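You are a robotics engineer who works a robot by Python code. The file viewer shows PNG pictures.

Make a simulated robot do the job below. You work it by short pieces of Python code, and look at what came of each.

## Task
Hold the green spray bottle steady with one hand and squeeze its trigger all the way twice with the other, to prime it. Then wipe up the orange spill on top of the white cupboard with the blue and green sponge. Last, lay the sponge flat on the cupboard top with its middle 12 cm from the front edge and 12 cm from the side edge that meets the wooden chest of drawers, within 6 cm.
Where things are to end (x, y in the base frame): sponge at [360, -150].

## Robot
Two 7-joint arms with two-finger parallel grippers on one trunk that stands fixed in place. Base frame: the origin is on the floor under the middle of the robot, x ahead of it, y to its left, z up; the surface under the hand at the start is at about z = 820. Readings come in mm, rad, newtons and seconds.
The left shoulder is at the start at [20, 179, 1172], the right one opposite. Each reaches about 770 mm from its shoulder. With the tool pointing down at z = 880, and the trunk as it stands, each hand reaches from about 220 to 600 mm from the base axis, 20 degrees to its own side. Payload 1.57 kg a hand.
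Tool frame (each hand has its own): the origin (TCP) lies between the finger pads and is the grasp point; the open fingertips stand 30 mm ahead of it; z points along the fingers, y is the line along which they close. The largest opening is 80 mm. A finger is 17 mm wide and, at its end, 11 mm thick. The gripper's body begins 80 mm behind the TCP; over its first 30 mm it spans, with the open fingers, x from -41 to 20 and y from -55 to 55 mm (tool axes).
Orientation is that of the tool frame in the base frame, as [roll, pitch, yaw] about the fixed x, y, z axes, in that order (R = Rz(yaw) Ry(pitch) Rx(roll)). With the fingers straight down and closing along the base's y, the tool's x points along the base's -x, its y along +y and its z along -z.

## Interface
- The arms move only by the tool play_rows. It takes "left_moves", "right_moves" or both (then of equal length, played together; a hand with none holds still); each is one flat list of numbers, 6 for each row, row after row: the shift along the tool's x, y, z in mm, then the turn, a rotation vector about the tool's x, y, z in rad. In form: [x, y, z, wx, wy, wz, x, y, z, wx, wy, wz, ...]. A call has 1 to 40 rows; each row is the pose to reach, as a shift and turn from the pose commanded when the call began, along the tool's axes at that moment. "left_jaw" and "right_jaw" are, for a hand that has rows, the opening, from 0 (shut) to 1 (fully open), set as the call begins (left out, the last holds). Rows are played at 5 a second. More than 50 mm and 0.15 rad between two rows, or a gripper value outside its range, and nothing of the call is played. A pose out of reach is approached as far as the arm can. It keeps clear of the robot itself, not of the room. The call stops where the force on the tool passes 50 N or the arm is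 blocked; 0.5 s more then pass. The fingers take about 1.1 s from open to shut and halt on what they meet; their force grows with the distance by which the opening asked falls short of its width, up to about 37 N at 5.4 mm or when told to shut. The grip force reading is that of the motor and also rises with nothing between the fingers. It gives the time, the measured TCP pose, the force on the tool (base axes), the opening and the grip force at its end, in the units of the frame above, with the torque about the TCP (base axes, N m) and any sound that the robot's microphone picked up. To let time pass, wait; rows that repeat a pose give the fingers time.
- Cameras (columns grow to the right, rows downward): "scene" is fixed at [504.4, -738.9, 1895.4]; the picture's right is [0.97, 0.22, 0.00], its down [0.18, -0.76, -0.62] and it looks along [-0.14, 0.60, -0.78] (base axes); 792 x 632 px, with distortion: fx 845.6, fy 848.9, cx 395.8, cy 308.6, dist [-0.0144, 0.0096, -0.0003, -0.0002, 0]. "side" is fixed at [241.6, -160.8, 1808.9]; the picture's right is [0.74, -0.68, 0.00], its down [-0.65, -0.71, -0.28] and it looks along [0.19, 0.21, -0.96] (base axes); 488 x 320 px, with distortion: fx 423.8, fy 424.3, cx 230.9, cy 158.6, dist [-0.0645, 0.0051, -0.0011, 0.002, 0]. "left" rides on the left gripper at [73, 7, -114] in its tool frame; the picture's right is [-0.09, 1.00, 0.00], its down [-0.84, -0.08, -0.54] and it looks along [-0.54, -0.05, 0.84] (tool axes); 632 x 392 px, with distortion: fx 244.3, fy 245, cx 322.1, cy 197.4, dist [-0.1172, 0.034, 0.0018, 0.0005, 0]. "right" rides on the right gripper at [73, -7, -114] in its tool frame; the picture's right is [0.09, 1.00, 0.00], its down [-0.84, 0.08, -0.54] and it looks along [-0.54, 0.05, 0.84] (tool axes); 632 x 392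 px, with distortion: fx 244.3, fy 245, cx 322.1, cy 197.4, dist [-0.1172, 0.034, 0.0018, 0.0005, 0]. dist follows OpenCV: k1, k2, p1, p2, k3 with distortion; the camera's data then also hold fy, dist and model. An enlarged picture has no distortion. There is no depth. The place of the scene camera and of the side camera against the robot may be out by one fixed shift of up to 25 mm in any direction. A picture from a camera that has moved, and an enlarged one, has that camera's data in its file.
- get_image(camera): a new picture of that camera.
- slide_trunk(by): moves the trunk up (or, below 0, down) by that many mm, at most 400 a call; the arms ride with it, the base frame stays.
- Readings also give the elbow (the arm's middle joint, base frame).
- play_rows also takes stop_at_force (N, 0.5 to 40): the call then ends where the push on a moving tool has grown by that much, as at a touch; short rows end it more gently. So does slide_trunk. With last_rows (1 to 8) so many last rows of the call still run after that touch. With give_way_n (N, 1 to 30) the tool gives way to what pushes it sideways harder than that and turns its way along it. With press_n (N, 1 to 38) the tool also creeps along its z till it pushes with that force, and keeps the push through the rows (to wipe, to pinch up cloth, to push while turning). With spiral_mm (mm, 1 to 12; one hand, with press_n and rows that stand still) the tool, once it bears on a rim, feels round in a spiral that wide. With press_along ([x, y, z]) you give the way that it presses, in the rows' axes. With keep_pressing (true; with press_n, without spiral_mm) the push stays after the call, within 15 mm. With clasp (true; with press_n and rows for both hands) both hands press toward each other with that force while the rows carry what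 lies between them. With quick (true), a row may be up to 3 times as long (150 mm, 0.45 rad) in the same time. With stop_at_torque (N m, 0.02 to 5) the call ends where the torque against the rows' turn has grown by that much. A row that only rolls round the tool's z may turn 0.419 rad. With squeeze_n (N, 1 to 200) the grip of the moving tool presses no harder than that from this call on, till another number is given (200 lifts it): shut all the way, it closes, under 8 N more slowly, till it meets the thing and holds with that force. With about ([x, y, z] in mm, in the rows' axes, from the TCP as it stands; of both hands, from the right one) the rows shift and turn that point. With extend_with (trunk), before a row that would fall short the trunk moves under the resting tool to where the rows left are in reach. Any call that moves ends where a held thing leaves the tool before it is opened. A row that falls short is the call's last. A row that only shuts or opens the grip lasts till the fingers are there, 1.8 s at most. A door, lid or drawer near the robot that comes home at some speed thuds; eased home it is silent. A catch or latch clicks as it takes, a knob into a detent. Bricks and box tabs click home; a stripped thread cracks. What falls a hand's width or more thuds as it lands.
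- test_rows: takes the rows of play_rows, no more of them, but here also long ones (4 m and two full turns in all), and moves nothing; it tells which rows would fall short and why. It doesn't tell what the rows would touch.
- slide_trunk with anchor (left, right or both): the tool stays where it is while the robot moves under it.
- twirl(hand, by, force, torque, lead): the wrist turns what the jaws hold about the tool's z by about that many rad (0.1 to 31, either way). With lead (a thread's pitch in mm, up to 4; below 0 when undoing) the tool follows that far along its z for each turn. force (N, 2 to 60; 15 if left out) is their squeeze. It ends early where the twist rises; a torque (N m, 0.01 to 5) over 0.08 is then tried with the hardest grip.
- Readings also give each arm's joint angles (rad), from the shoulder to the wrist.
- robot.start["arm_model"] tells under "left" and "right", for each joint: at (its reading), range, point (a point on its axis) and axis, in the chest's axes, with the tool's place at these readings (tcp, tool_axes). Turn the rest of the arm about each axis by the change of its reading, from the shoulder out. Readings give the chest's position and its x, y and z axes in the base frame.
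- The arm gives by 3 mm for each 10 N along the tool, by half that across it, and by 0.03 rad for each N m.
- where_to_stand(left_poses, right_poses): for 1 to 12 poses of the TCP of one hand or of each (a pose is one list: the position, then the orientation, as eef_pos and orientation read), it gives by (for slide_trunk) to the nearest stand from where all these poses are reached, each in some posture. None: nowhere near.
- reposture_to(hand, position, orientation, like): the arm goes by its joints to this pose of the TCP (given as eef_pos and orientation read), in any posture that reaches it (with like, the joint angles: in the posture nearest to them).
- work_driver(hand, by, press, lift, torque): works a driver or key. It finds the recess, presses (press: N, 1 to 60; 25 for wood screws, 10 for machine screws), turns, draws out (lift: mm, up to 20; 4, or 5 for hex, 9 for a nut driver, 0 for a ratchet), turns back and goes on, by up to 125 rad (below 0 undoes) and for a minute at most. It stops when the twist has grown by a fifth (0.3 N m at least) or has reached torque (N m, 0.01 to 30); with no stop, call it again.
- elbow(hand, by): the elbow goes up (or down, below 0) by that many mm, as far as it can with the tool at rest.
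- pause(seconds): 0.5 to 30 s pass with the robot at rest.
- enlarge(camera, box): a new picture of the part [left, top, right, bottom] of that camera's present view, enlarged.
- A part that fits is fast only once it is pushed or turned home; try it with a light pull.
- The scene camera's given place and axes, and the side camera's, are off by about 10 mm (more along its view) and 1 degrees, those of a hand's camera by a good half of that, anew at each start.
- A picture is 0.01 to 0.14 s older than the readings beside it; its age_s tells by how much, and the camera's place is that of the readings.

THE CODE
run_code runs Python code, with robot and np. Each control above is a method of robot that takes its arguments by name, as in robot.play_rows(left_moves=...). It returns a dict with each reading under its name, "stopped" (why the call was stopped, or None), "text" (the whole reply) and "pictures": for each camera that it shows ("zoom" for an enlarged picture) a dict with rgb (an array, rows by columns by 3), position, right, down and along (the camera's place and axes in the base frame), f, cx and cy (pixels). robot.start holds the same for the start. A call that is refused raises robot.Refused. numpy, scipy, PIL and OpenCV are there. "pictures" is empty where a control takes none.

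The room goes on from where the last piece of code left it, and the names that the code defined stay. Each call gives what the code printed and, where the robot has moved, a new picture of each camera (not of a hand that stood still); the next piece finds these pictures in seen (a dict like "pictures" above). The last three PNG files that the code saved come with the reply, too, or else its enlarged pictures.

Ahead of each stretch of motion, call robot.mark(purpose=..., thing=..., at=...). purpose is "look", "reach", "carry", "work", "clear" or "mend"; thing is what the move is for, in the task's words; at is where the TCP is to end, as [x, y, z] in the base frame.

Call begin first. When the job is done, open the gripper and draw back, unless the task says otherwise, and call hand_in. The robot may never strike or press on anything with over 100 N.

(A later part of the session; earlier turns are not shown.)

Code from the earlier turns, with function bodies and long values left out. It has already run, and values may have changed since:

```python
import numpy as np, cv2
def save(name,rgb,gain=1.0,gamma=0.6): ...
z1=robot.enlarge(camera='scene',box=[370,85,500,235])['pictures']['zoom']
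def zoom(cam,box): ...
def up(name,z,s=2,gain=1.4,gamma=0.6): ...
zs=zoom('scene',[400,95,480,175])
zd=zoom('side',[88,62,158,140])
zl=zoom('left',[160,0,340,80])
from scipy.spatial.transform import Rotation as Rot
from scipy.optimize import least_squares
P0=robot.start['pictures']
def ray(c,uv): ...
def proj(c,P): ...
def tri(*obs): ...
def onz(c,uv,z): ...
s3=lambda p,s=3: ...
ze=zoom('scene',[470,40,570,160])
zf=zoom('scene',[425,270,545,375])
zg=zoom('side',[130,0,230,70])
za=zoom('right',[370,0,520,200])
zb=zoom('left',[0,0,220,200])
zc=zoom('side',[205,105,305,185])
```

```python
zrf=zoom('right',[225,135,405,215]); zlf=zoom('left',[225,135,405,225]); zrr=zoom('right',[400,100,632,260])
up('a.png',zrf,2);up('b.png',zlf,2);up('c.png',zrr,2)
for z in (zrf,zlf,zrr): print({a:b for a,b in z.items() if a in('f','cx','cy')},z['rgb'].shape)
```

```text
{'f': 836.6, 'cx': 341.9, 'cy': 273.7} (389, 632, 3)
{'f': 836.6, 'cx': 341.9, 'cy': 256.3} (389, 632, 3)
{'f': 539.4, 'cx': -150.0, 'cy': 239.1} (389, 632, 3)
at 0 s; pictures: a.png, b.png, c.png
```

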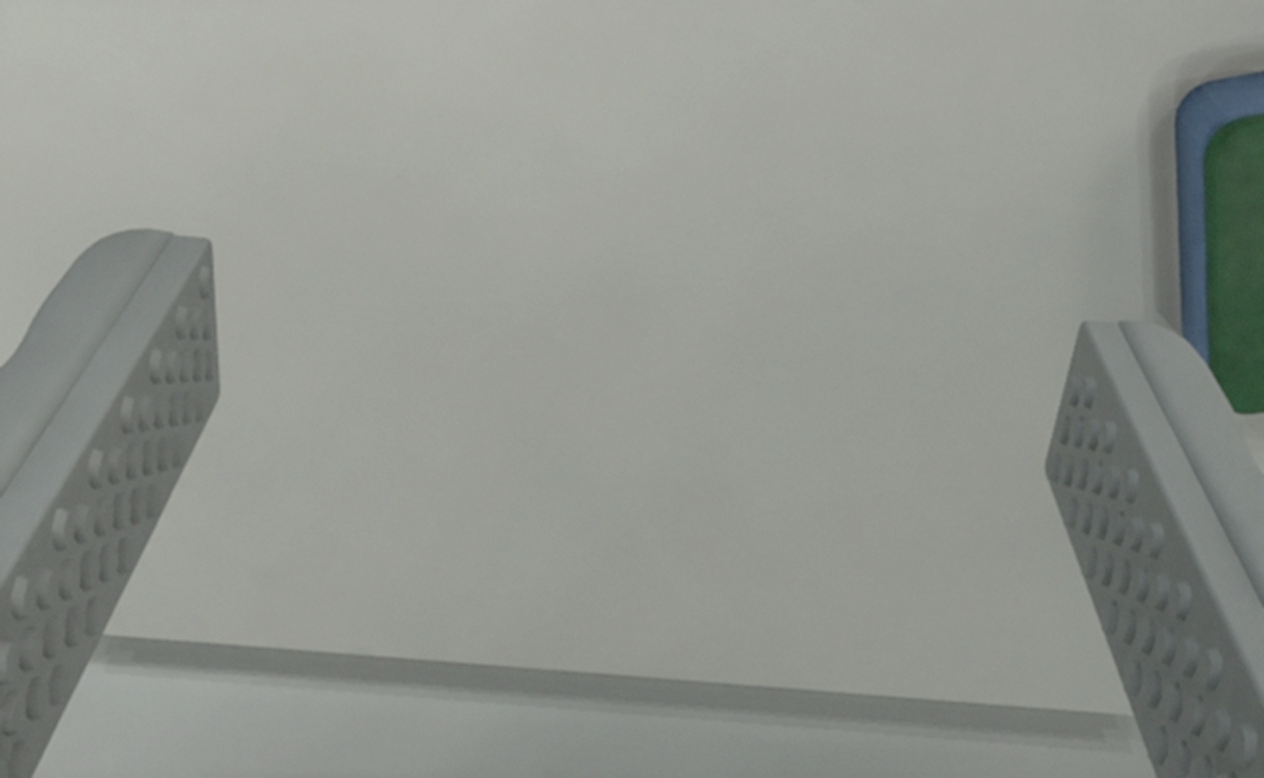

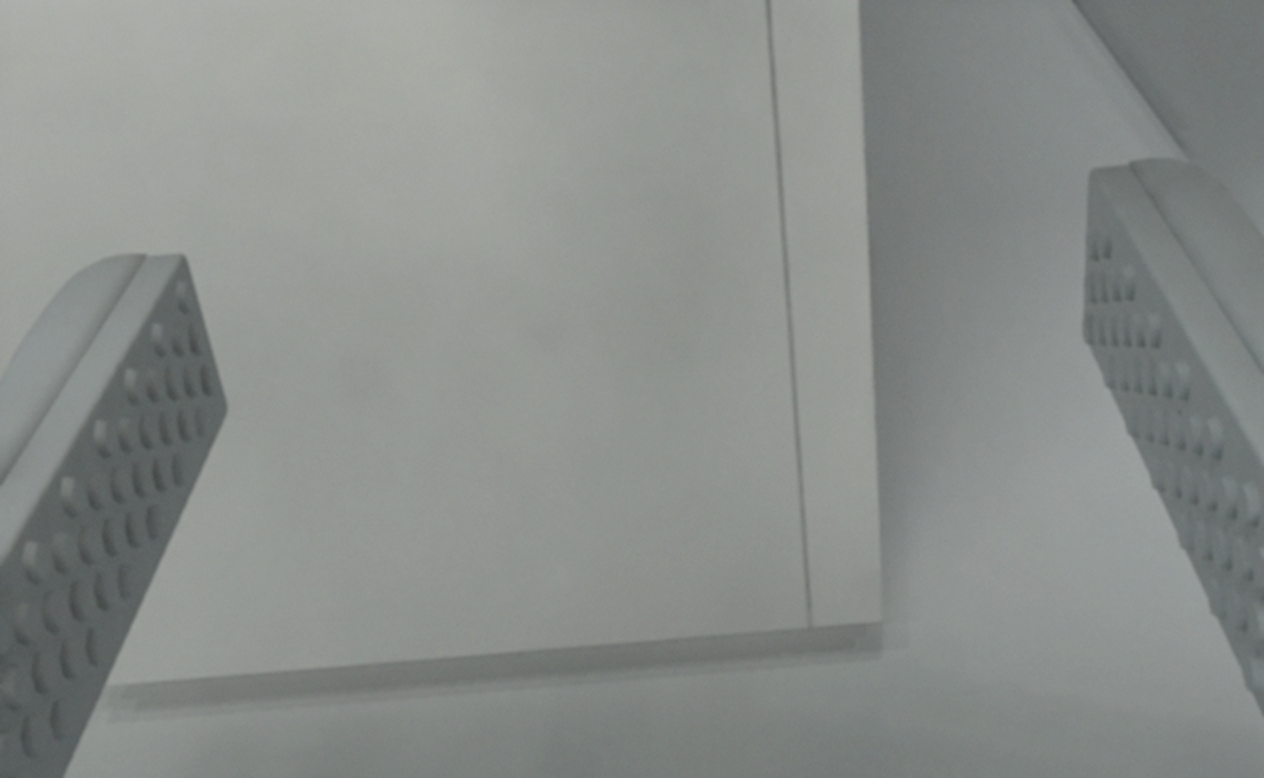

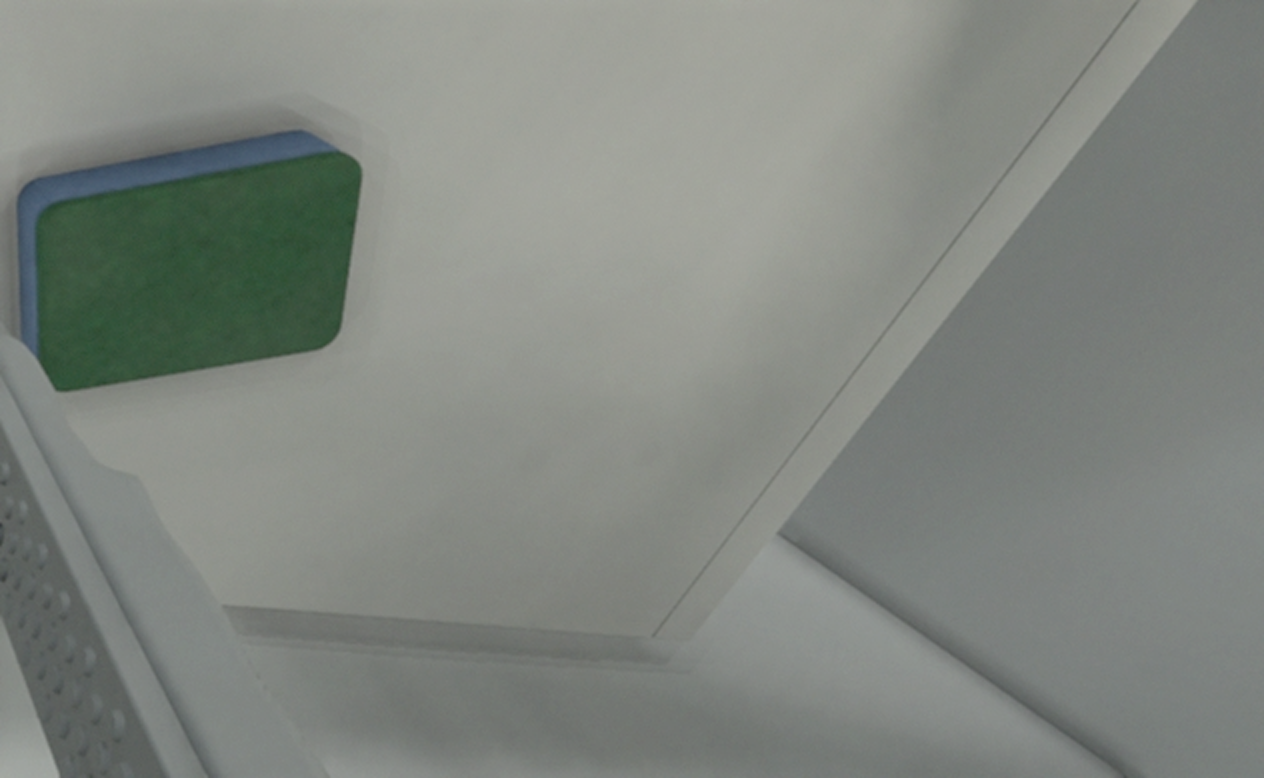

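```python
zs2=zoom('scene',[260,440,600,570]); zs3=zoom('scene',[350,290,450,400]); zd2=zoom('side',[170,165,270,250])
up('d.png',zs2,2,1.6);up('e.png',zs3,1.5,1.6);up('f.png',zd2,2.5,1.3)
for z in (zs2,zs3,zd2): print({a:b for a,b in z.items() if a in('f','cx','cy')},z['rgb'].shape)
```

```text
{'f': 1965.5, 'cx': 316.1, 'cy': -126.1} (632, 792, 3)
{'f': 4876.2, 'cx': 371.7, 'cy': 106.8} (632, 792, 3)
{'f': 1593.7, 'cx': 285.4, 'cy': -24.3} (321, 488, 3)
at 0 s; pictures: d.png, e.png, f.png
```

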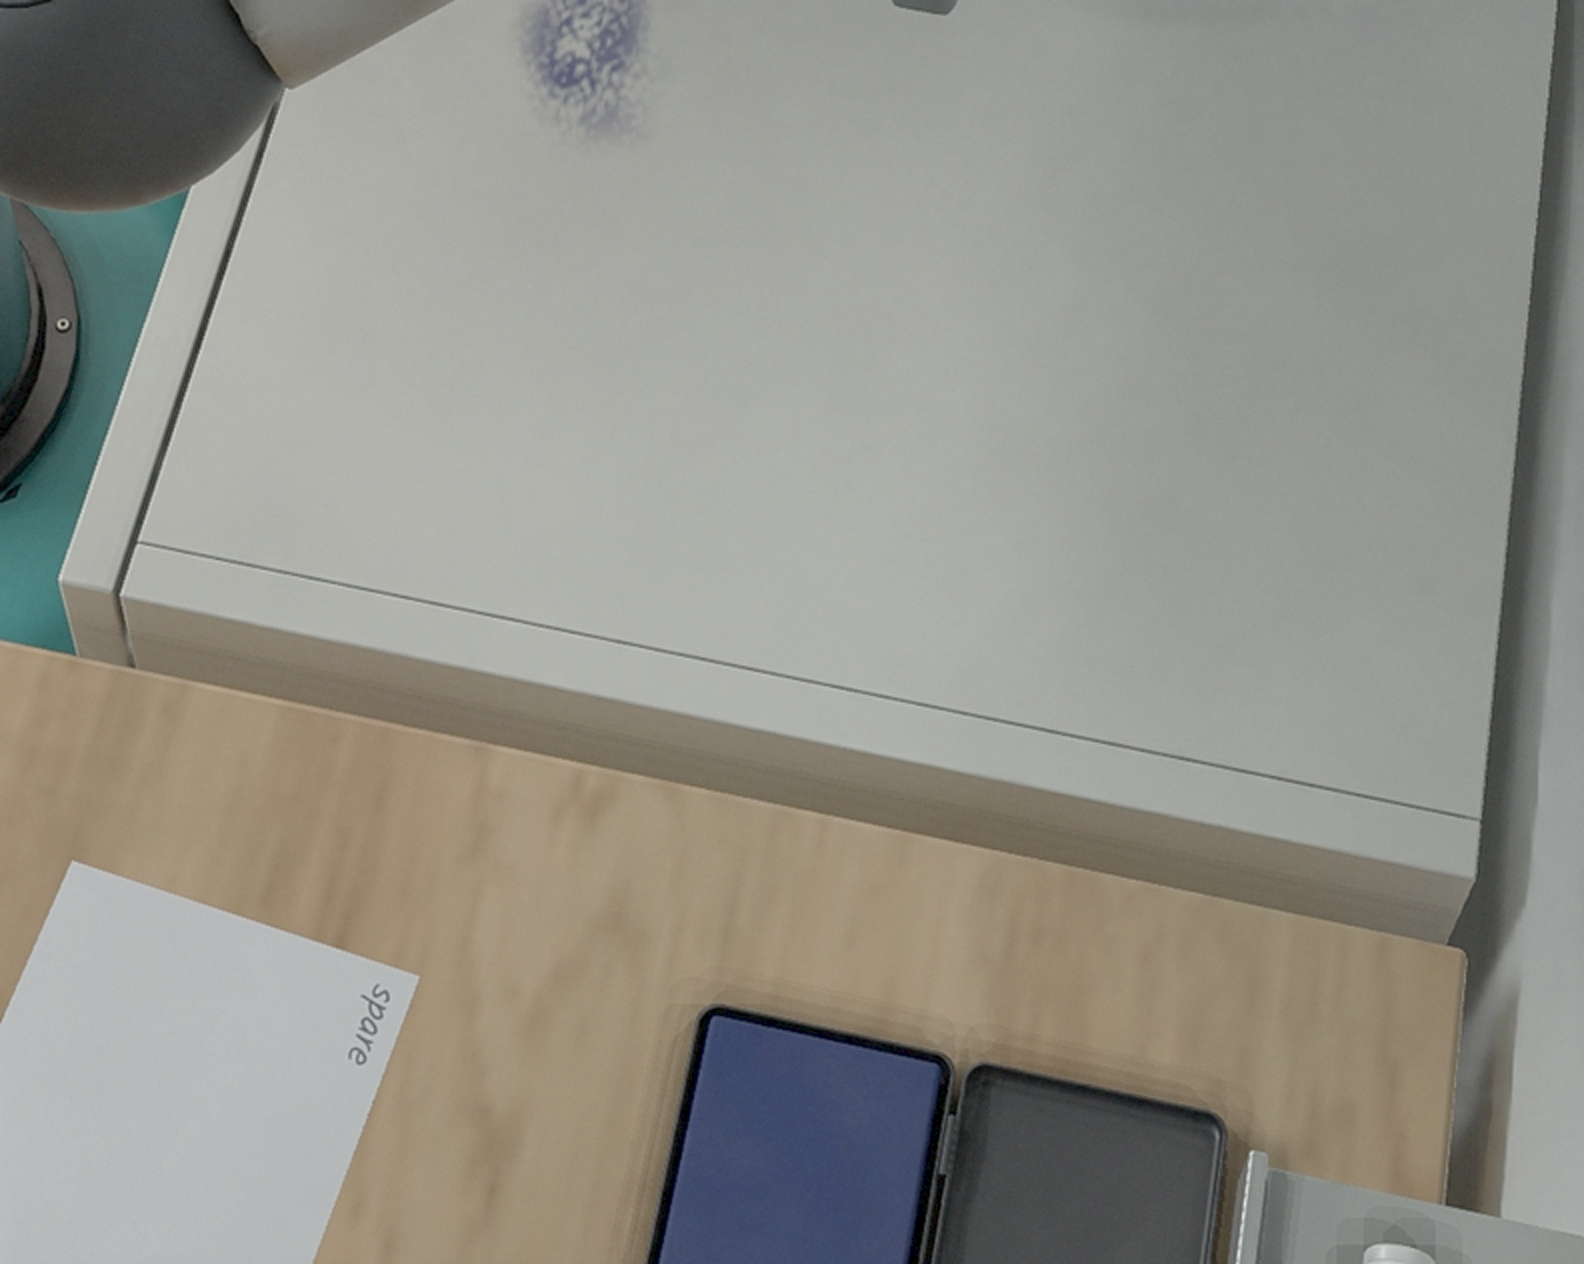

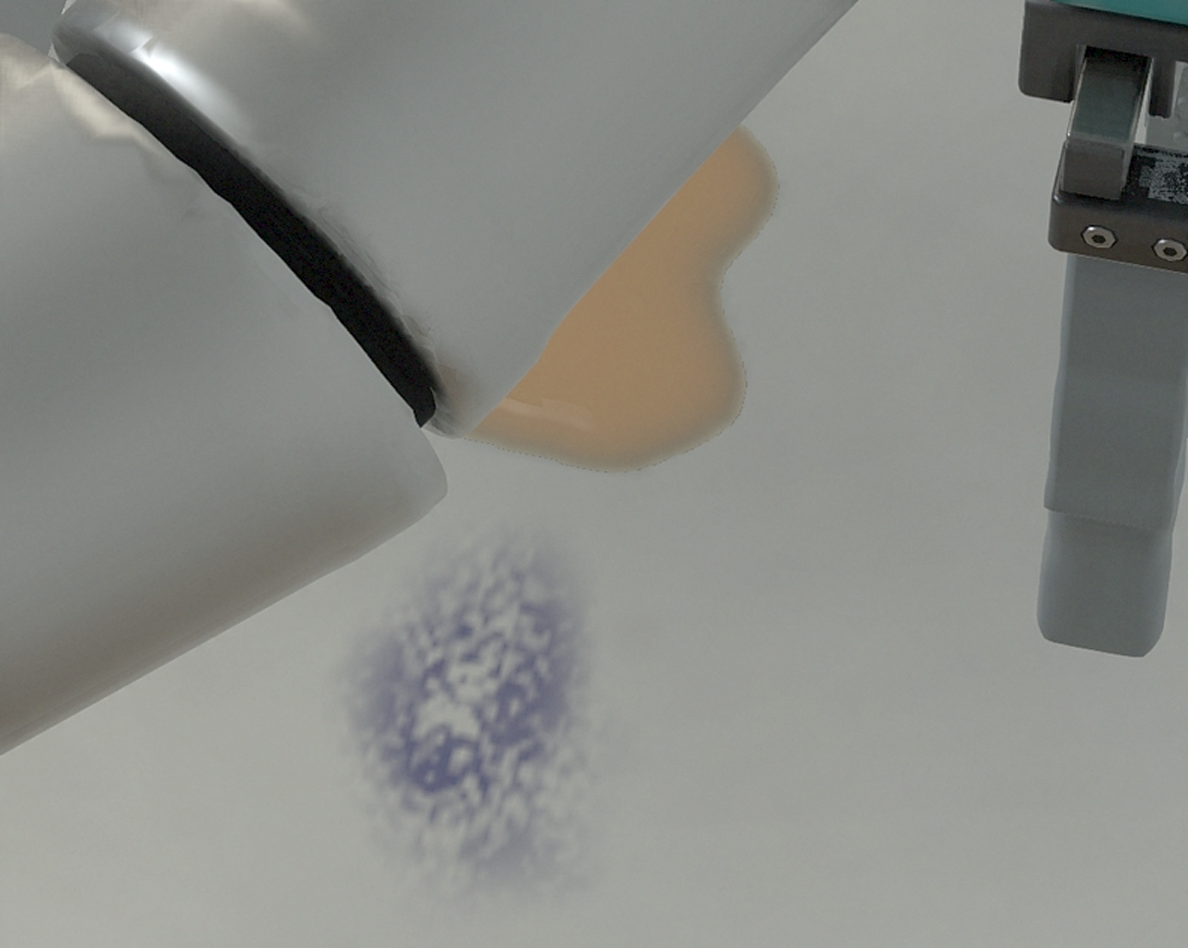

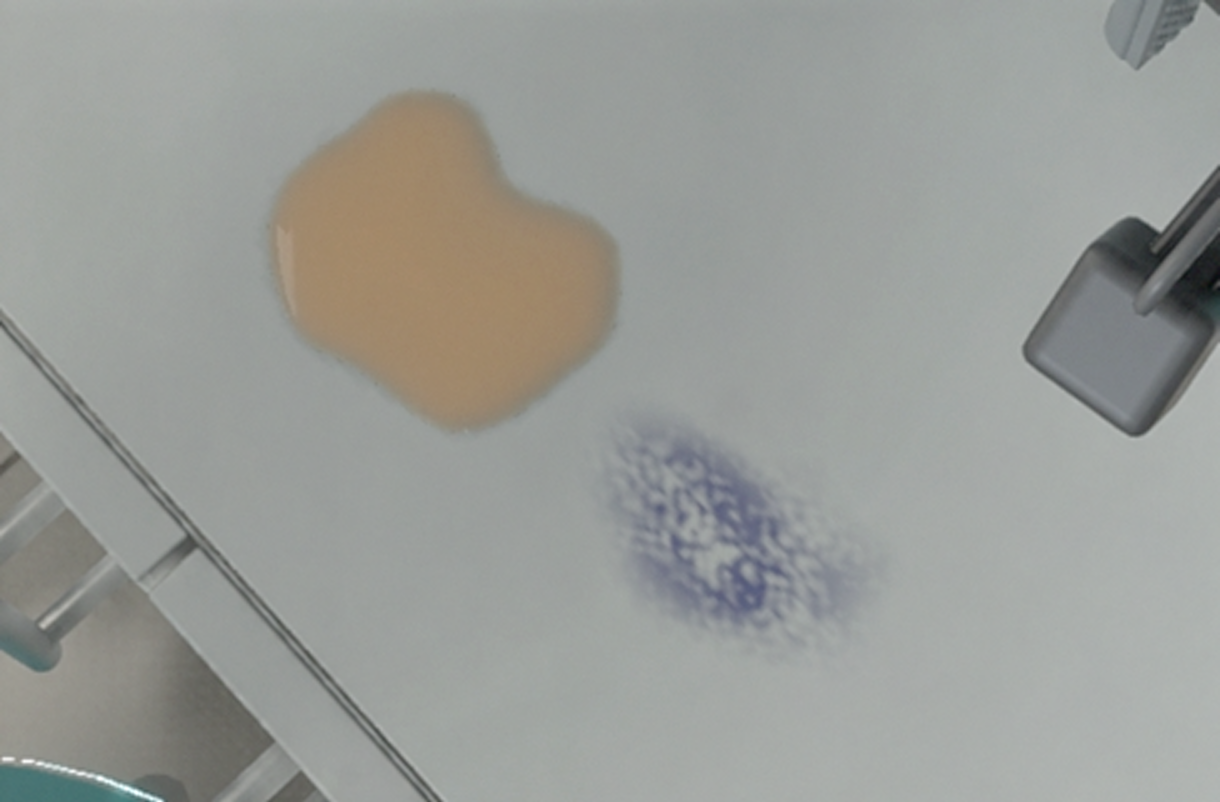

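```python
def pose(r,h):
    return np.array(r[h+'_eef_pos'],float),Rot.from_euler('xyz',r[h+'_orientation']).as_matrix()
S=robot.start
pL0,RL0=pose(S,'left');pR0,RR0=pose(S,'right')
def sc(p,s): return ((p[0]+.5)/s-.5,(p[1]+.5)/s-.5)
names=['scene','side','left','right']
# obs: (camname, camdict, uv, point key, sigma px-in-that-picture, toolpose or None)
OBS=[]
def ob(n,c,uv,s,key,sig=2.0,tp=None):
    if tp is None and n in('left','right'): tp=(pL0,RL0) if n=='left' else (pR0,RR0)
    OBS.append((n,c,sc(uv,s),key,sig/s,tp))
for key,l in {
 'T_stain':[('scene',zs3,(460,757),1.5),('side',zd2,(748,573),2.5),('right',za,(397,69),2.5),('left',zb,(15,183),2.5)],
 'T_notch':[('scene',zs3,(722,290),1.5),('side',zd2,(512,184),2.5),('right',za,(778,250),2.5),('left',zb,(515,240),2.5)],
 'T_blseam':[('left',zlf,(810,627),2),('right',zrr,(653,637),2),('side',zg,(834,351),2),('scene',P0['scene'],(1213,450),2)],
 'T_bl':[('left',zlf,(882,622),2),('right',zrr,(690,639),2),('side',zg,(797,313),2),('scene',P0['scene'],(1215,436),2)],
 'fl':[('scene',z1,(143,415),1),('side',zd,(326,913),3)],
 'T_flseam':[('scene',z1,(180,444),1),('side',zd,(449,903),3)],
 'T_br':[('scene',zs2,(1475,879),2),('side',P0['side'],(1168,603),3)],
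 'lineb':[('scene',zs,(212,80),1),('side',zd,(434,306),3)],
 'linef':[('scene',zs,(495,189),1),('side',zd,(818,164),3)],
 'nozzle':[('scene',zs,(568,272),1),('side',zd,(937,163),3),('left',zl,(271,234),1.5)],
 }.items():
    for n,c,uv,s in l: ob(n,c,uv,s,key,6 if key=='T_notch' else (4 if key=='nozzle' else 2.5))
KNOWN={}
def kn(key,p,R,t): KNOWN[key]=p+R@np.array(t,float); return key
for (n,c,p,R,uvs,w) in (('left',zlf,pL0,RL0,[(185,255),(228,410),(1090,170),(1084,338)],79.7),('right',zrf,pR0,RR0,[(211,239),(220,394),(1083,322),(1045,469)],80)):
    for i,(uv,t) in enumerate(zip(uvs,[(8.5,-w/2,30),(-8.5,-w/2,30),(8.5,w/2,30),(-8.5,w/2,30)])):
        ob(n,c,uv,2,kn(f'{n}{i}',p,R,t),6)
ob('side',zg,(150,323),2,'left2',4);ob('side',zg,(200,285),2,'left3',5);ob('scene',ze,(403,394),1,'left3',4)
ob('side',zc,(820,675),2.5,'right2',4);ob('scene',zf,(346,238),1,'right3',5)
ob('scene',ze,(353,311),1,'SLa');ob('scene',ze,(389,316),1,'SLb');ob('side',zg,(359,333),2,'SLa');ob('side',zg,(394,305),2,'SLb')
ob('scene',zf,(235,287),1,'SRa');ob('scene',zf,(284,296),1,'SRb')
CAL={n:np.zeros(6) for n in names}
def fix(n,c,cal=None,tp=None):
    cal=CAL[n] if cal is None else cal
    A=np.stack([c['right'],c['down'],c['along']],1).astype(float)
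    U,_,Vt=np.linalg.svd(A);A=U@Vt
    A2=A@Rot.from_rotvec(cal[3:]).as_matrix()
    d=dict(c);d['position']=np.array(c['position'])+A@cal[:3];d['right'],d['down'],d['along']=A2.T
    return d
def solve(extra=None,verbose=True):
    keys=sorted({o[3] for o in OBS if o[3] not in KNOWN and not o[3].startswith('S')})
    init=[tri(*[(o[1],o[2]) for o in OBS if o[3]==k])[0] for k in keys]
    x0=np.r_[np.zeros(24),np.zeros(3),820,[5,-55,-60],np.ravel(init)]
    def unpack(x):
        cal={n:x[6*i:6*i+6]*np.array([1,1,1,.001,.001,.001]) for i,n in enumerate(names)}
        pts=dict(KNOWN);pts.update({k:x[31+3*i:34+3*i] for i,k in enumerate(keys)})
        s=x[28:31]
        pts['SLa']=pL0+RL0@s;pts['SLb']=pL0+RL0@(s*[-1,1,1]);pts['SRa']=pR0+RR0@s;pts['SRb']=pR0+RR0@(s*[-1,1,1])
        return cal,pts
    def res(x):
        cal,pts=unpack(x);r=[]
        for n,c,uv,k,sig,tp in OBS:
            cc=fix(n,c,cal[n]);d=np.linalg.norm(pts[k]-cc['position'])
            sg=np.hypot(sig,0.4*c['f']/d)
            r+=list((proj(cc,pts[k])[0]-uv)/sg)
        for n in names:
            if n in('scene','side'):
                A=np.stack([P0[n][a] for a in('right','down','along')],1)
                r+=list((cal[n][:3]-A.T@x[24:27])/[6,6,12]);r+=list(cal[n][3:]/.012)
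            else: r+=list(cal[n][:3]/[3.5,3.5,6]);r+=list(cal[n][3:]/.007)
        r+=list(x[24:27]/12);r.append((x[27]-820)/5)
        for k in keys:
            if k.startswith('T_'): r.append((pts[k][2]-x[27])/.3)
        return np.array(r)
    sol=least_squares(res,x0)
    cal,pts=unpack(sol.x);CAL.update(cal)
    if verbose:
        print('cost',sol.cost,'zt',sol.x[27],'shift',sol.x[24:27].round(1),'screw',sol.x[28:31].round(1))
        for n in names: print(n,cal[n].round(4))
        for k in keys: print(k,pts[k].round(1))
        r=sol.fun[:2*len(OBS)].reshape(-1,2)
        for o,e in zip(OBS,r):
            if np.abs(e).max()>1.5: print('big',o[0],o[3],e.round(1))
    return pts
PTS=solve()
```

```text
cost 19.060962341917133 zt 820.4503782114601 shift [ 1.7  7.9 -7.2] screw [  4.7 -56.3 -72.6]
scene [ 1.81800e+00  2.86900e-01  1.09613e+01 -1.06000e-02  3.50000e-03
  3.20000e-03]
side [-5.12410e+00 -7.97920e+00  1.55843e+01  8.00000e-04 -1.10000e-03
  6.00000e-03]
left [ 3.04900e+00  2.26460e+00  1.06821e+01 -7.00000e-04  4.40000e-03
  7.60000e-03]
right [ 2.4652  1.2379  5.0265 -0.0079  0.0081 -0.0122]
T_bl [642.1 347.7 820.4]
T_blseam [641.7 330.5 820.5]
T_br [ 643.1 -265.8  820.4]
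T_flseam [245.7 328.9 820.4]
T_notch [361.   52.5 820.3]
T_stain [336.8 -58.3 820.6]
fl [226.2 345.4 817.8]
lineb [ 306.7  303.4 1040.5]
linef [ 367.2  279.  1044.1]
nozzle [ 383.7  273.4 1031. ]
big left T_notch [-1.8  1.1]
at 0 s; pictures: none, as the robot has not moved
```

```python
Zs=fix('scene',zs);Zd=fix('side',zd);Z1=fix('scene',z1);Zl=fix('left',zl)
b,f=PTS['lineb'],PTS['linef']
u=np.r_[(f-b)[:2],0];u/=np.linalg.norm(u);n=np.cross([0,0,1],u);print(u,np.degrees(np.arctan2(u[1],u[0])))
print('nozzle lateral',(PTS['nozzle']-b)@n)
def onpl(c,uv,off=0):
    o,d=ray(c,uv);t=((b+n*off-o)@n)/(d@n);p=o+t*d;return p
def uz(c,uv,off=0):
    p=onpl(c,uv,off);return (round((p-b)@u,1),round(p[2],1))
# axis from collar and neck silhouettes
def tang(c,uv1,uv2):
    out=[]
    for uv in (uv1,uv2):
        o,d=ray(c,uv);m=np.array([-d[1],d[0]]);m/=np.linalg.norm(m);out.append((m,m@o[:2]))
    return out
def circ(l):
    A=[];B=[]
    for c,a1,a2 in l:
        (m1,d1),(m2,d2)=tang(c,a1,a2)
        A+=[[*m1,1],[*m2,-1]];B+=[d1,d2]
    return np.linalg.lstsq(np.array(A),np.array(B),rcond=None)[0]
col=circ([(Zs,(228,330),(390,335)),(Zd,sc((583,450),3),sc((768,385),3))]);print('collar',col, (col[:2]-b[:2])@u[:2],(col[:2]-b[:2])@n[:2])
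for nm,l in dict(collar=[(228,330),(390,335)],neck=[(239,420),(369,425)]).items():
    t=tang(Zs,*l);print(nm,[round(d-m@col[:2],1) for m,d in t])
t=tang(Z1,(264,430),(459,420));print('body',[round(d-m@col[:2],1) for m,d in t])
print('trigger near side, scene',[uz(Zs,p,-6) for p in [(436,313),(458,393),(450,475),(470,484),(491,414),(478,330)]])
print('trigger far side front, scene',[uz(Zs,p,6) for p in [(507,310),(520,385),(503,455)]])
print('trigger side cam near',[uz(Zd,sc(p,3),-6) for p in [(843,302),(888,333),(912,385),(930,385),(914,330)]])
print('trigger side cam far',[uz(Zd,sc(p,3),6) for p in [(912,268),(935,320)]])
for w in (12,14,16):
    print('head',w,[uz(Zs,p,-w) for p in [(123,235),(145,259),(212,248),(340,293),(468,313),(470,230),(165,128)]],[uz(Zd,sc(p,3),-w) for p in [(432,475),(460,493),(560,428),(878,283)]])
print('ribs',tri((Zs,(212,170)),(Zd,sc((527,380),3))),tri((Zs,(299,252)),(Zd,sc((661,369),3))))
for p in (tri((Zs,(212,170)),(Zd,sc((527,380),3)))[0],tri((Zs,(299,252)),(Zd,sc((661,369),3)))[0]): print((p-b)@u,(p-b)@n)
# collar lower rim near point
ax=np.r_[col[:2],0]
def zcyl(c,uv,r):
    o,d=ray(c,uv);oo=(o-ax)[:2];dd=d[:2];t=np.roots([dd@dd,2*oo@dd,oo@oo-r*r]).real.min();return (o+t*d).round(1)
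print('collar bottom',zcyl(Zs,(308,414),16.2),'collar top',zcyl(Zs,(310,346),16.2))
print('neck end',uz(Zs,(238,447)),uz(Zs,(370,450)))
print('label corners',tri((Z1,(302,530)),(Zd,sc((850,855),3))),tri((Z1,(303,458)),(Zd,sc((803,777),3))))
```

```text
[ 0.92714188 -0.37471047  0.        ] -22.00641913092702
nozzle lateral 1.0197146380615456
collar [329.35800945 295.87481548  16.34260026] 23.846768516043376 1.4927517312878742
collar [np.float64(16.3), np.float64(-16.3)]
neck [np.float64(13.5), np.float64(-13.0)]
body [np.float64(39.3), np.float64(-38.6)]
trigger near side, scene [(np.float64(57.5), np.float64(1013.8)), (np.float64(63.6), np.float64(996.4)), (np.float64(63.0), np.float64(974.6)), (np.float64(67.7), np.float64(974.7)), (np.float64(71.4), np.float64(994.9)), (np.float64(67.2), np.float64(1014.3))]
trigger far side front, scene [(np.float64(66.6), np.float64(1010.6)), (np.float64(70.7), np.float64(993.4)), (np.float64(68.0), np.float64(973.7))]
trigger side cam near [(np.float64(59.4), np.float64(1009.9)), (np.float64(63.8), np.float64(995.0)), (np.float64(63.5), np.float64(974.8)), (np.float64(66.3), np.float64(972.7)), (np.float64(68.0), np.float64(993.0))]
trigger side cam far [(np.float64(71.1), np.float64(991.7)), (np.float64(70.8), np.float64(971.9))]
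head 12 [(np.float64(-12.5), np.float64(1004.0)), (np.float64(-7.1), np.float64(1000.5)), (np.float64(8.8), np.float64(1010.9)), (np.float64(39.0), np.float64(1014.1)), (np.float64(68.2), np.float64(1023.3)), (np.float64(67.4), np.float64(1043.4)), (np.float64(-2.9), np.float64(1035.4))] [(np.float64(-13.2), np.float64(1010.5)), (np.float64(-11.2), np.float64(1001.7)), (np.float64(9.0), np.float64(1011.5)), (np.float64(66.7), np.float64(1023.0))]
head 14 [(np.float64(-11.1), np.float64(1006.1)), (np.float64(-5.8), np.float64(1002.5)), (np.float64(10.1), np.float64(1012.9)), (np.float64(40.2), np.float64(1016.1)), (np.float64(69.3), np.float64(1025.3)), (np.float64(68.6), np.float64(1045.4)), (np.float64(-1.6), np.float64(1037.3))] [(np.float64(-12.6), np.float64(1014.2)), (np.float64(-10.6), np.float64(1005.4)), (np.float64(9.5), np.float64(1015.2)), (np.float64(66.9), np.float64(1026.6))]
head 16 [(np.float64(-9.8), np.float64(1008.1)), (np.float64(-4.4), np.float64(1004.5)), (np.float64(11.4), np.float64(1014.9)), (np.float64(41.4), np.float64(1018.1)), (np.float64(70.5), np.float64(1027.2)), (np.float64(69.7), np.float64(1047.3)), (np.float64(-0.3), np.float64(1039.3))] [(np.float64(-12.1), np.float64(1017.8)), (np.float64(-10.0), np.float64(1009.1)), (np.float64(10.0), np.float64(1018.8)), (np.float64(67.1), np.float64(1030.2))]
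ribs (array([ 310.2,  288.2, 1031.1]), [0.1, 0.1]) (array([ 328.9,  281.8, 1019.1]), [0.2, 0.2])
8.96040932552124 -12.8015978037613
28.69610947180109 -11.72822008080963
collar bottom [332.6 280.  979.8] collar top [332.4 280.  997.5]
neck end (np.float64(8.7), np.float64(950.0)) (np.float64(40.5), np.float64(965.4))
label corners (array([309.8, 274.8, 837. ]), [0.1, 0.1]) (array([310. , 274.6, 878.3]), [0.4, 0.4])
at 0 s; pictures: none, as the robot has not moved
```

```python
C0={k:fix(k,P0[k]) for k in names}
def vline(*obs):
    A=[];B=[]
    for c,uv in obs:
        o,d=ray(c,uv);m=np.array([-d[1],d[0]]);m/=np.linalg.norm(m);A.append(m);B.append(m@o[:2])
    return np.linalg.lstsq(np.array(A),np.array(B),rcond=None)[0]
print('wall corner',vline((fix('right',zrr),sc((950,652),2)),(fix('side',zg),sc((535,240),2)),(fix('left',zlf),sc((1130,80),2))))
print('floor/wall',onz(C0['left'],sc((905,100),2.5),0),onz(C0['left'],sc((921,100),2.5),80))
print('sill corner',tri((C0['scene'],sc((799,152),2)),(C0['side'],sc((150,232),3))))
for z in (850,900,950): print(z,[onz(C0['scene'],sc(p,2),z) for p in [(799,152),(812,112),(540,128),(0,40)]])
# sponge top: contour fits
def mask_green(z):
    r=z['rgb'].astype(float);return ((r[...,1]>1.35*r[...,0])&(r[...,1]>1.2*r[...,2])).astype(np.uint8)
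def contour(m,near=None):
    cs,_=cv2.findContours(m,cv2.RETR_EXTERNAL,cv2.CHAIN_APPROX_NONE)
    if near is None: return max(cs,key=cv2.contourArea)[:,0]
    cs=[c for c in cs if cv2.contourArea(c)>100]
    return max(cs,key=lambda c:cv2.pointPolygonTest(c,near,True))[:,0]
for h in (845,850,855):
    for nme,z,near in (('side',zc,(215,140)),('left',zb,(300,305)),('scene',zf,(500,300)),('right',zrr,(100,135))):
        c=fix(nme,z);ct=contour(mask_green(z),near);P=np.array([onz(c,p,h)[:2] for p in ct],np.float32)
        r=cv2.minAreaRect(P);print(h,nme,np.round(r[0],1),np.round(r[1],1),round(r[2],1))
def mask_orange(z):
    r=z['rgb'].astype(float);return ((r[...,0]>1.15*r[...,2])&(r[...,0]>1.08*r[...,1])).astype(np.uint8)
c=fix('side',zd2);SP=np.array([onz(c,p,820.5)[:2] for p in contour(mask_orange(zd2))]);print('spill',SP.min(0),SP.max(0),cv2.contourArea(SP.astype(np.float32)))
print(SP[::15])
print('stain',[onz(c,sc(p,2.5),820.5) for p in [(620,410),(600,490),(650,600),(780,660),(880,570),(760,460)]])
print('edges',onz(fix('scene',zs2),sc((60,580),2),818),onz(fix('scene',zs2),sc((122,595),2),820.5))
```

```text
wall corner [654.32106579 500.85802155]
floor/wall [382.3 493.7   0. ] [385.  506.2  80. ]
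sill corner (array([249.5, 422.5, 997.3]), [3.2, 3.2])
850 [array([210.2, 616.7, 850. ]), array([209. , 682.7, 850. ]), array([-50.7, 597.5, 850. ]), array([-654.6,  617.8,  850. ])]
900 [array([224.4, 551.6, 900. ]), array([223.2, 614.5, 900. ]), array([-23.9, 533.4, 900. ]), array([-598.7,  552.7,  900. ])]
950 [array([238.6, 486.6, 950. ]), array([237.5, 546.2, 950. ]), array([  2.9, 469.2, 950. ]), array([-542.8,  487.6,  950. ])]
845 side [495.9  66.5] [65.4 94.5] 16.7
845 left [495.5  63.9] [64.  98.3] 16.3
845 scene [494.5  68.1] [65.3 98.2] 16.9
845 right [497.9  67.1] [66.4 95.6] 17.2
850 side [494.6  65.4] [65.  93.9] 16.7
850 left [493.8  68.1] [63.1 96.7] 16.4
850 scene [494.6  64.2] [65.  97.8] 17.0
850 right [496.   64.4] [65.4 94.1] 17.2
855 side [493.3  64.2] [64.7 93.4] 16.7
855 left [492.1  72.3] [61.9 95.1] 16.3
855 scene [494.6  60.4] [64.7 97.2] 16.8
855 right [494.2  61.8] [64.3 92.7] 17.2
spill [296.7   8.1] [367.6  91.9] 4703.460030594084
[[359.1  85.6]
 [350.4  90.1]
 [338.8  90.3]
 [327.6  91.9]
 [317.1  90.3]
 [308.4  85.2]
 [302.6  77.6]
 [298.6  68.3]
 [297.4  57.5]
 [300.8  47.3]
 [303.   36.8]
 [304.8  25.7]
 [309.1  16.6]
 [317.1  11.7]
 [326.7   9.5]
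 [338.1   9.2]
 [347.8   8.7]
 [356.9  13.1]
 [363.8  19.7]
 [367.5  28.4]
 [364.1  38.6]
 [359.4  47.3]
 [359.   58.2]
 [362.8  68. ]
 [363.3  78.1]]
stain [array([341.3,  -8.1, 820.5]), array([324.4, -19.3, 820.5]), array([315.1, -47.4, 820.5]), array([328.4, -79.5, 820.5]), array([361.1, -80.3, 820.5]), array([358.1, -40.7, 820.5])]
edges [ 227.4 -264.9  818. ] [ 247.3 -266.5  820.5]
at 0 s; pictures: none, as the robot has not moved
```

```python
zw=zoom('scene',[300,0,440,110]); zw2=zoom('side',[10,30,90,110])
up('a.png',zw,1.2,1.4);up('b.png',zw2,2.5,1.3)
import inspect
print([m for m in dir(robot) if not m.startswith('_')])
```

```text
['Refused', 'start']
at 0 s; pictures: a.png, b.png
```

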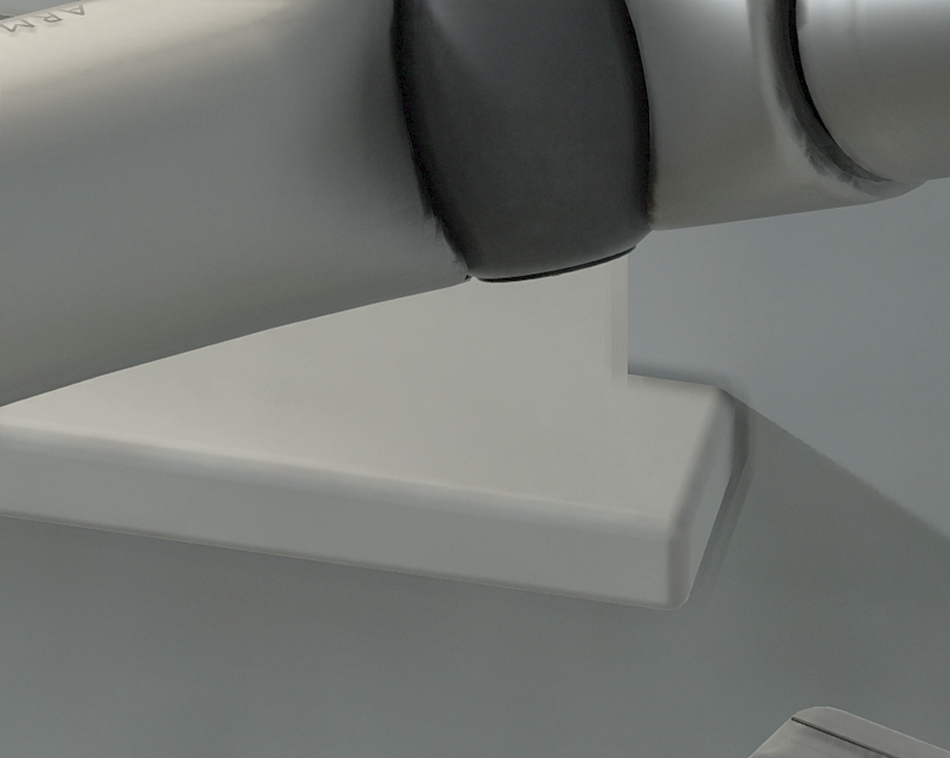

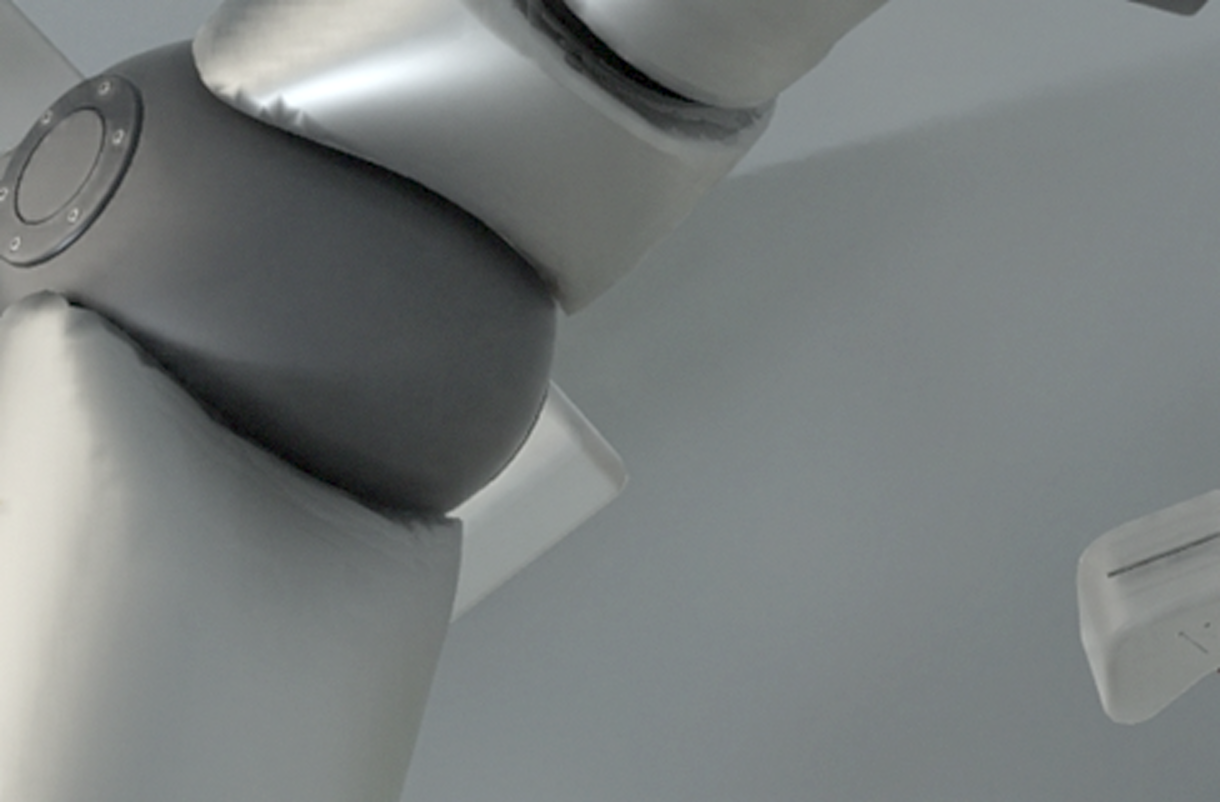

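```python
W=fix('scene',zw);W2=fix('side',zw2)
print('sill bottom corner',tri((W,sc((682,605),1.2)),(W2,sc((624,484),2.5))))
o,d=ray(W,sc((718,386),1.2));print('sill/wall',o+d*(503-o[1])/d[1])
AM=S['arm_model']
def fk(h,q,chest=np.array([0.2,-0.3,1171.6])):
    m=AM[h];R=np.eye(3);t=np.zeros(3);pts=[];axs=[]
    for i in range(7):
        p=np.array(m['point'][i]);a=np.array(m['axis'][i]);a=a/np.linalg.norm(a)
        pts.append(R@p+t+chest);axs.append(R@a)
        Ri=Rot.from_rotvec(a*(q[i]-m['at'][i])).as_matrix()
        t=t+R@(p-Ri@p);R=R@Ri
    T=np.array(m['tool_axes']).T;U,_,Vt=np.linalg.svd(T)
    return R@np.array(m['tcp'])+t+chest,R@(U@Vt),np.array(pts),np.array(axs)
def ik(h,p,R,q0,w=0.02,chest=np.array([0.2,-0.3,1171.6])):
    rg=np.array(AM[h]['range']);q0=np.clip(q0,rg[:,0]+.02,rg[:,1]-.02)
    def r(q):
        pp,RR,_,_=fk(h,q,chest);return np.r_[(pp-p)/100,Rot.from_matrix(RR@R.T).as_rotvec(),w*(q-q0)]
    s=least_squares(r,q0,bounds=(rg[:,0]+.01,rg[:,1]-.01));return s.x,np.linalg.norm(s.fun[:3])*100,np.linalg.norm(s.fun[3:6])
Z=np.array([0,0,1.]);AX=np.array([329.2,295.3,0])
def B(uu,nn,z): return AX+uu*u+nn*n+z*Z
def frame(z,y):
    z=z/np.linalg.norm(z);y=y-z*(y@z);y/=np.linalg.norm(y);return np.stack([np.cross(y,z),y,z],1)
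def RLt(tilt): t=np.radians(tilt);return frame(u*np.cos(t)-Z*np.sin(t),n)
def eul(R): return Rot.from_matrix(R).as_euler('xyz')
qL0=np.array(S['left_joint angles']);qR0=np.array(S['right_joint angles'])
rng=np.random.default_rng(0)
def sols(h,p,R,N=40):
    rg=np.array(AM[h]['range']);out=[]
    for i in range(N):
        q,e,ea=ik(h,p,R,rng.uniform(rg[:,0],rg[:,1]),0.001)
        if e<1 and ea<.01: out.append(q)
    return out
for tilt in (25,40,55):
    print('tilt',tilt)
    for q in sorted(sols('left',B(0,0,875),RLt(tilt),24),key=lambda q:fk('left',q)[2][3][1]):
        pts=fk('left',q)[2];print(q.round(2),pts[3].round(),pts[5].round())
```

```text
sill bottom corner (array([248. , 450.7, 951. ]), [0.9, 0.9])
sill/wall [246.68391831 503.         981.34570468]
tilt 25
[ 0.38 -0.36  1.4   2.18 -2.38  2.    1.71] [130. 102. 911.] [153. 367. 964.]
[-0.09 -0.17  0.96  2.18 -2.07  1.58  2.03] [ 10. 153. 880.] [153. 367. 964.]
[-0.13 -0.14  0.93  2.18  1.09 -1.54 -1.09] [  0. 160. 880.] [153. 367. 964.]
[-0.25 -0.04  0.83  2.18  1.16 -1.39 -1.01] [-33. 187. 884.] [153. 367. 964.]
[-0.34  0.05  0.75  2.18  1.2  -1.25 -0.96] [-57. 212. 891.] [153. 367. 964.]
[ 1.57  0.16  2.47  2.18 -0.77 -1.99 -2.99] [ 305.  243. 1150.] [153. 367. 964.]
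[-0.61  0.41  0.53  2.18  1.33 -0.79 -0.79] [-111.  308.  944.] [153. 367. 964.]
[-0.65  0.46  0.51  2.18 -1.8   0.73  2.37] [-114.  321.  954.] [153. 367. 964.]
[-0.67  0.5   0.5   2.18 -1.79  0.69  2.38] [-115.  330.  961.] [153. 367. 964.]
[-1.03  1.06  0.38  2.18 -2.38  0.05 -2.99] [ -80.  439. 1081.] [153. 367. 964.]
[-1.04  1.07  0.38  2.18 -2.55  0.04 -2.81] [ -79.  440. 1083.] [153. 367. 964.]
[ 1.68  1.78 -2.56  2.18 -1.38 -0.31  2.46] [ -23.  467. 1143.] [153. 367. 964.]
[ 1.51  1.74 -2.42  2.18  1.75  0.37 -0.65] [ -12.  469. 1152.] [153. 367. 964.]
[ 2.96  1.43  2.26  2.18  1.77  0.61 -0.55] [  41.  470. 1187.] [153. 367. 964.]
[ 1.22  1.7  -2.17  2.18  1.75  0.43 -0.62] [1.000e+00 4.710e+02 1.162e+03] [153. 367. 964.]
[ 0.45  1.68 -1.46  2.18 -1.38 -0.53  2.56] [  22.  471. 1176.] [153. 367. 964.]
tilt 40
[ 0.28 -0.29  1.12  2.27 -2.59  2.    1.9 ] [110. 119. 900.] [ 180.  356. 1010.]
[ 1.39 -0.24  2.11  2.27  2.59  2.    0.62] [ 301.  133. 1104.] [ 180.  356. 1010.]
[ 1.82  0.15  2.46  2.27 -0.9  -1.58 -2.99] [ 302.  239. 1221.] [ 180.  356. 1010.]
[-0.32  0.22  0.63  2.27 -2.17  1.4   2.51] [-47. 260. 899.] [ 180.  356. 1010.]
[1.96 0.33 2.56 2.27 2.16 1.39 0.01] [ 280.  287. 1252.] [ 180.  356. 1010.]
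[1.96 0.33 2.56 2.27 2.16 1.39 0.01] [ 280.  287. 1252.] [ 180.  356. 1010.]
[-0.69  0.78  0.46  2.27 -2.09  0.81  2.91] [ -88.  392. 1002.] [ 180.  356. 1010.]
[-0.75  2.18 -0.45  2.27 -1.04 -0.73  2.69] [ 146.  424. 1269.] [ 180.  356. 1010.]
[-1.14  1.22  0.56  2.27  0.76 -0.37  0.36] [ -47.  458. 1114.] [ 180.  356. 1010.]
[ 1.96  1.9  -2.56  2.27  0.71 -0.35  0.42] [ -44.  460. 1120.] [ 180.  356. 1010.]
[ 1.96  1.9  -2.56  2.27  0.71 -0.35  0.42] [ -44.  460. 1120.] [ 180.  356. 1010.]
[ 2.74  1.24  2.56  2.27  2.27  0.44 -0.81] [  72.  460. 1235.] [ 180.  356. 1010.]
[ 2.74  1.24  2.56  2.27  2.27  0.44 -0.81] [  72.  460. 1235.] [ 180.  356. 1010.]
[-0.27  1.85 -0.67  2.27  2.35  0.39 -0.92] [  58.  464. 1226.] [ 180.  356. 1010.]
[-0.14  1.81 -0.77  2.27 -0.71 -0.35  2.1 ] [  47.  467. 1217.] [ 180.  356. 1010.]
[ 1.53  1.77 -2.23  2.27 -2.85  0.27 -2.21] [ -17.  469. 1156.] [ 180.  356. 1010.]
[ 1.53  1.77 -2.23  2.27 -2.85  0.27 -2.21] [ -17.  469. 1156.] [ 180.  356. 1010.]
[ 1.22  1.74 -1.96  2.27  0.06 -0.25  1.2 ] [  -6.  470. 1170.] [ 180.  356. 1010.]
[ 1.05  1.73 -1.82  2.27 -0.05 -0.25  1.32] [  -0.  471. 1175.] [ 180.  356. 1010.]
[ 0.9   1.73 -1.68  2.27 -0.14 -0.26  1.42] [   4.  471. 1180.] [ 180.  356. 1010.]
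tilt 55
[ 1.43 -0.39  1.96  2.29  2.4   1.78  0.78] [ 295.   92. 1120.] [ 218.  340. 1047.]
[ 1.83 -0.13  2.33  2.29  2.21  1.4   0.44] [ 307.  161. 1228.] [ 218.  340. 1047.]
[ 1.93 -0.03  2.41  2.29  2.17  1.28  0.35] [ 301.  189. 1255.] [ 218.  340. 1047.]
[-0.01  0.08  0.65  2.29  0.62 -1.91 -0.69] [ 41. 219. 882.] [ 218.  340. 1047.]
[-0.13  0.26  0.55  2.29  0.76 -1.76 -0.5 ] [  7. 269. 893.] [ 218.  340. 1047.]
[-0.36  0.65  0.41  2.29 -2.21  1.4   2.95] [-34. 364. 952.] [ 218.  340. 1047.]
[-0.44  0.81  0.38  2.29  0.98 -1.26 -0.09] [-40. 396. 985.] [ 218.  340. 1047.]
[-0.51  0.91  0.36  2.29  1.   -1.15 -0.01] [ -40.  416. 1010.] [ 218.  340. 1047.]
[-0.49  2.05 -0.37  2.29 -0.02 -0.3   1.73] [ 102.  442. 1269.] [ 218.  340. 1047.]
[-0.11  1.79 -0.57  2.29  0.68 -0.41  0.87] [  49.  467. 1217.] [ 218.  340. 1047.]
[ 1.63  1.7  -2.15  2.29 -2.21  0.62 -2.69] [   7.  471. 1155.] [ 218.  340. 1047.]
[ 1.45  1.69 -1.99  2.29 -2.22  0.6  -2.66] [  10.  471. 1161.] [ 218.  340. 1047.]
[ 1.31  1.68 -1.85  2.29  0.91 -0.58  0.5 ] [  13.  471. 1166.] [ 218.  340. 1047.]
[ 0.85  1.68 -1.42  2.29 -2.27  0.54 -2.58] [  20.  471. 1177.] [ 218.  340. 1047.]
at 0 s; pictures: none, as the robot has not moved
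```

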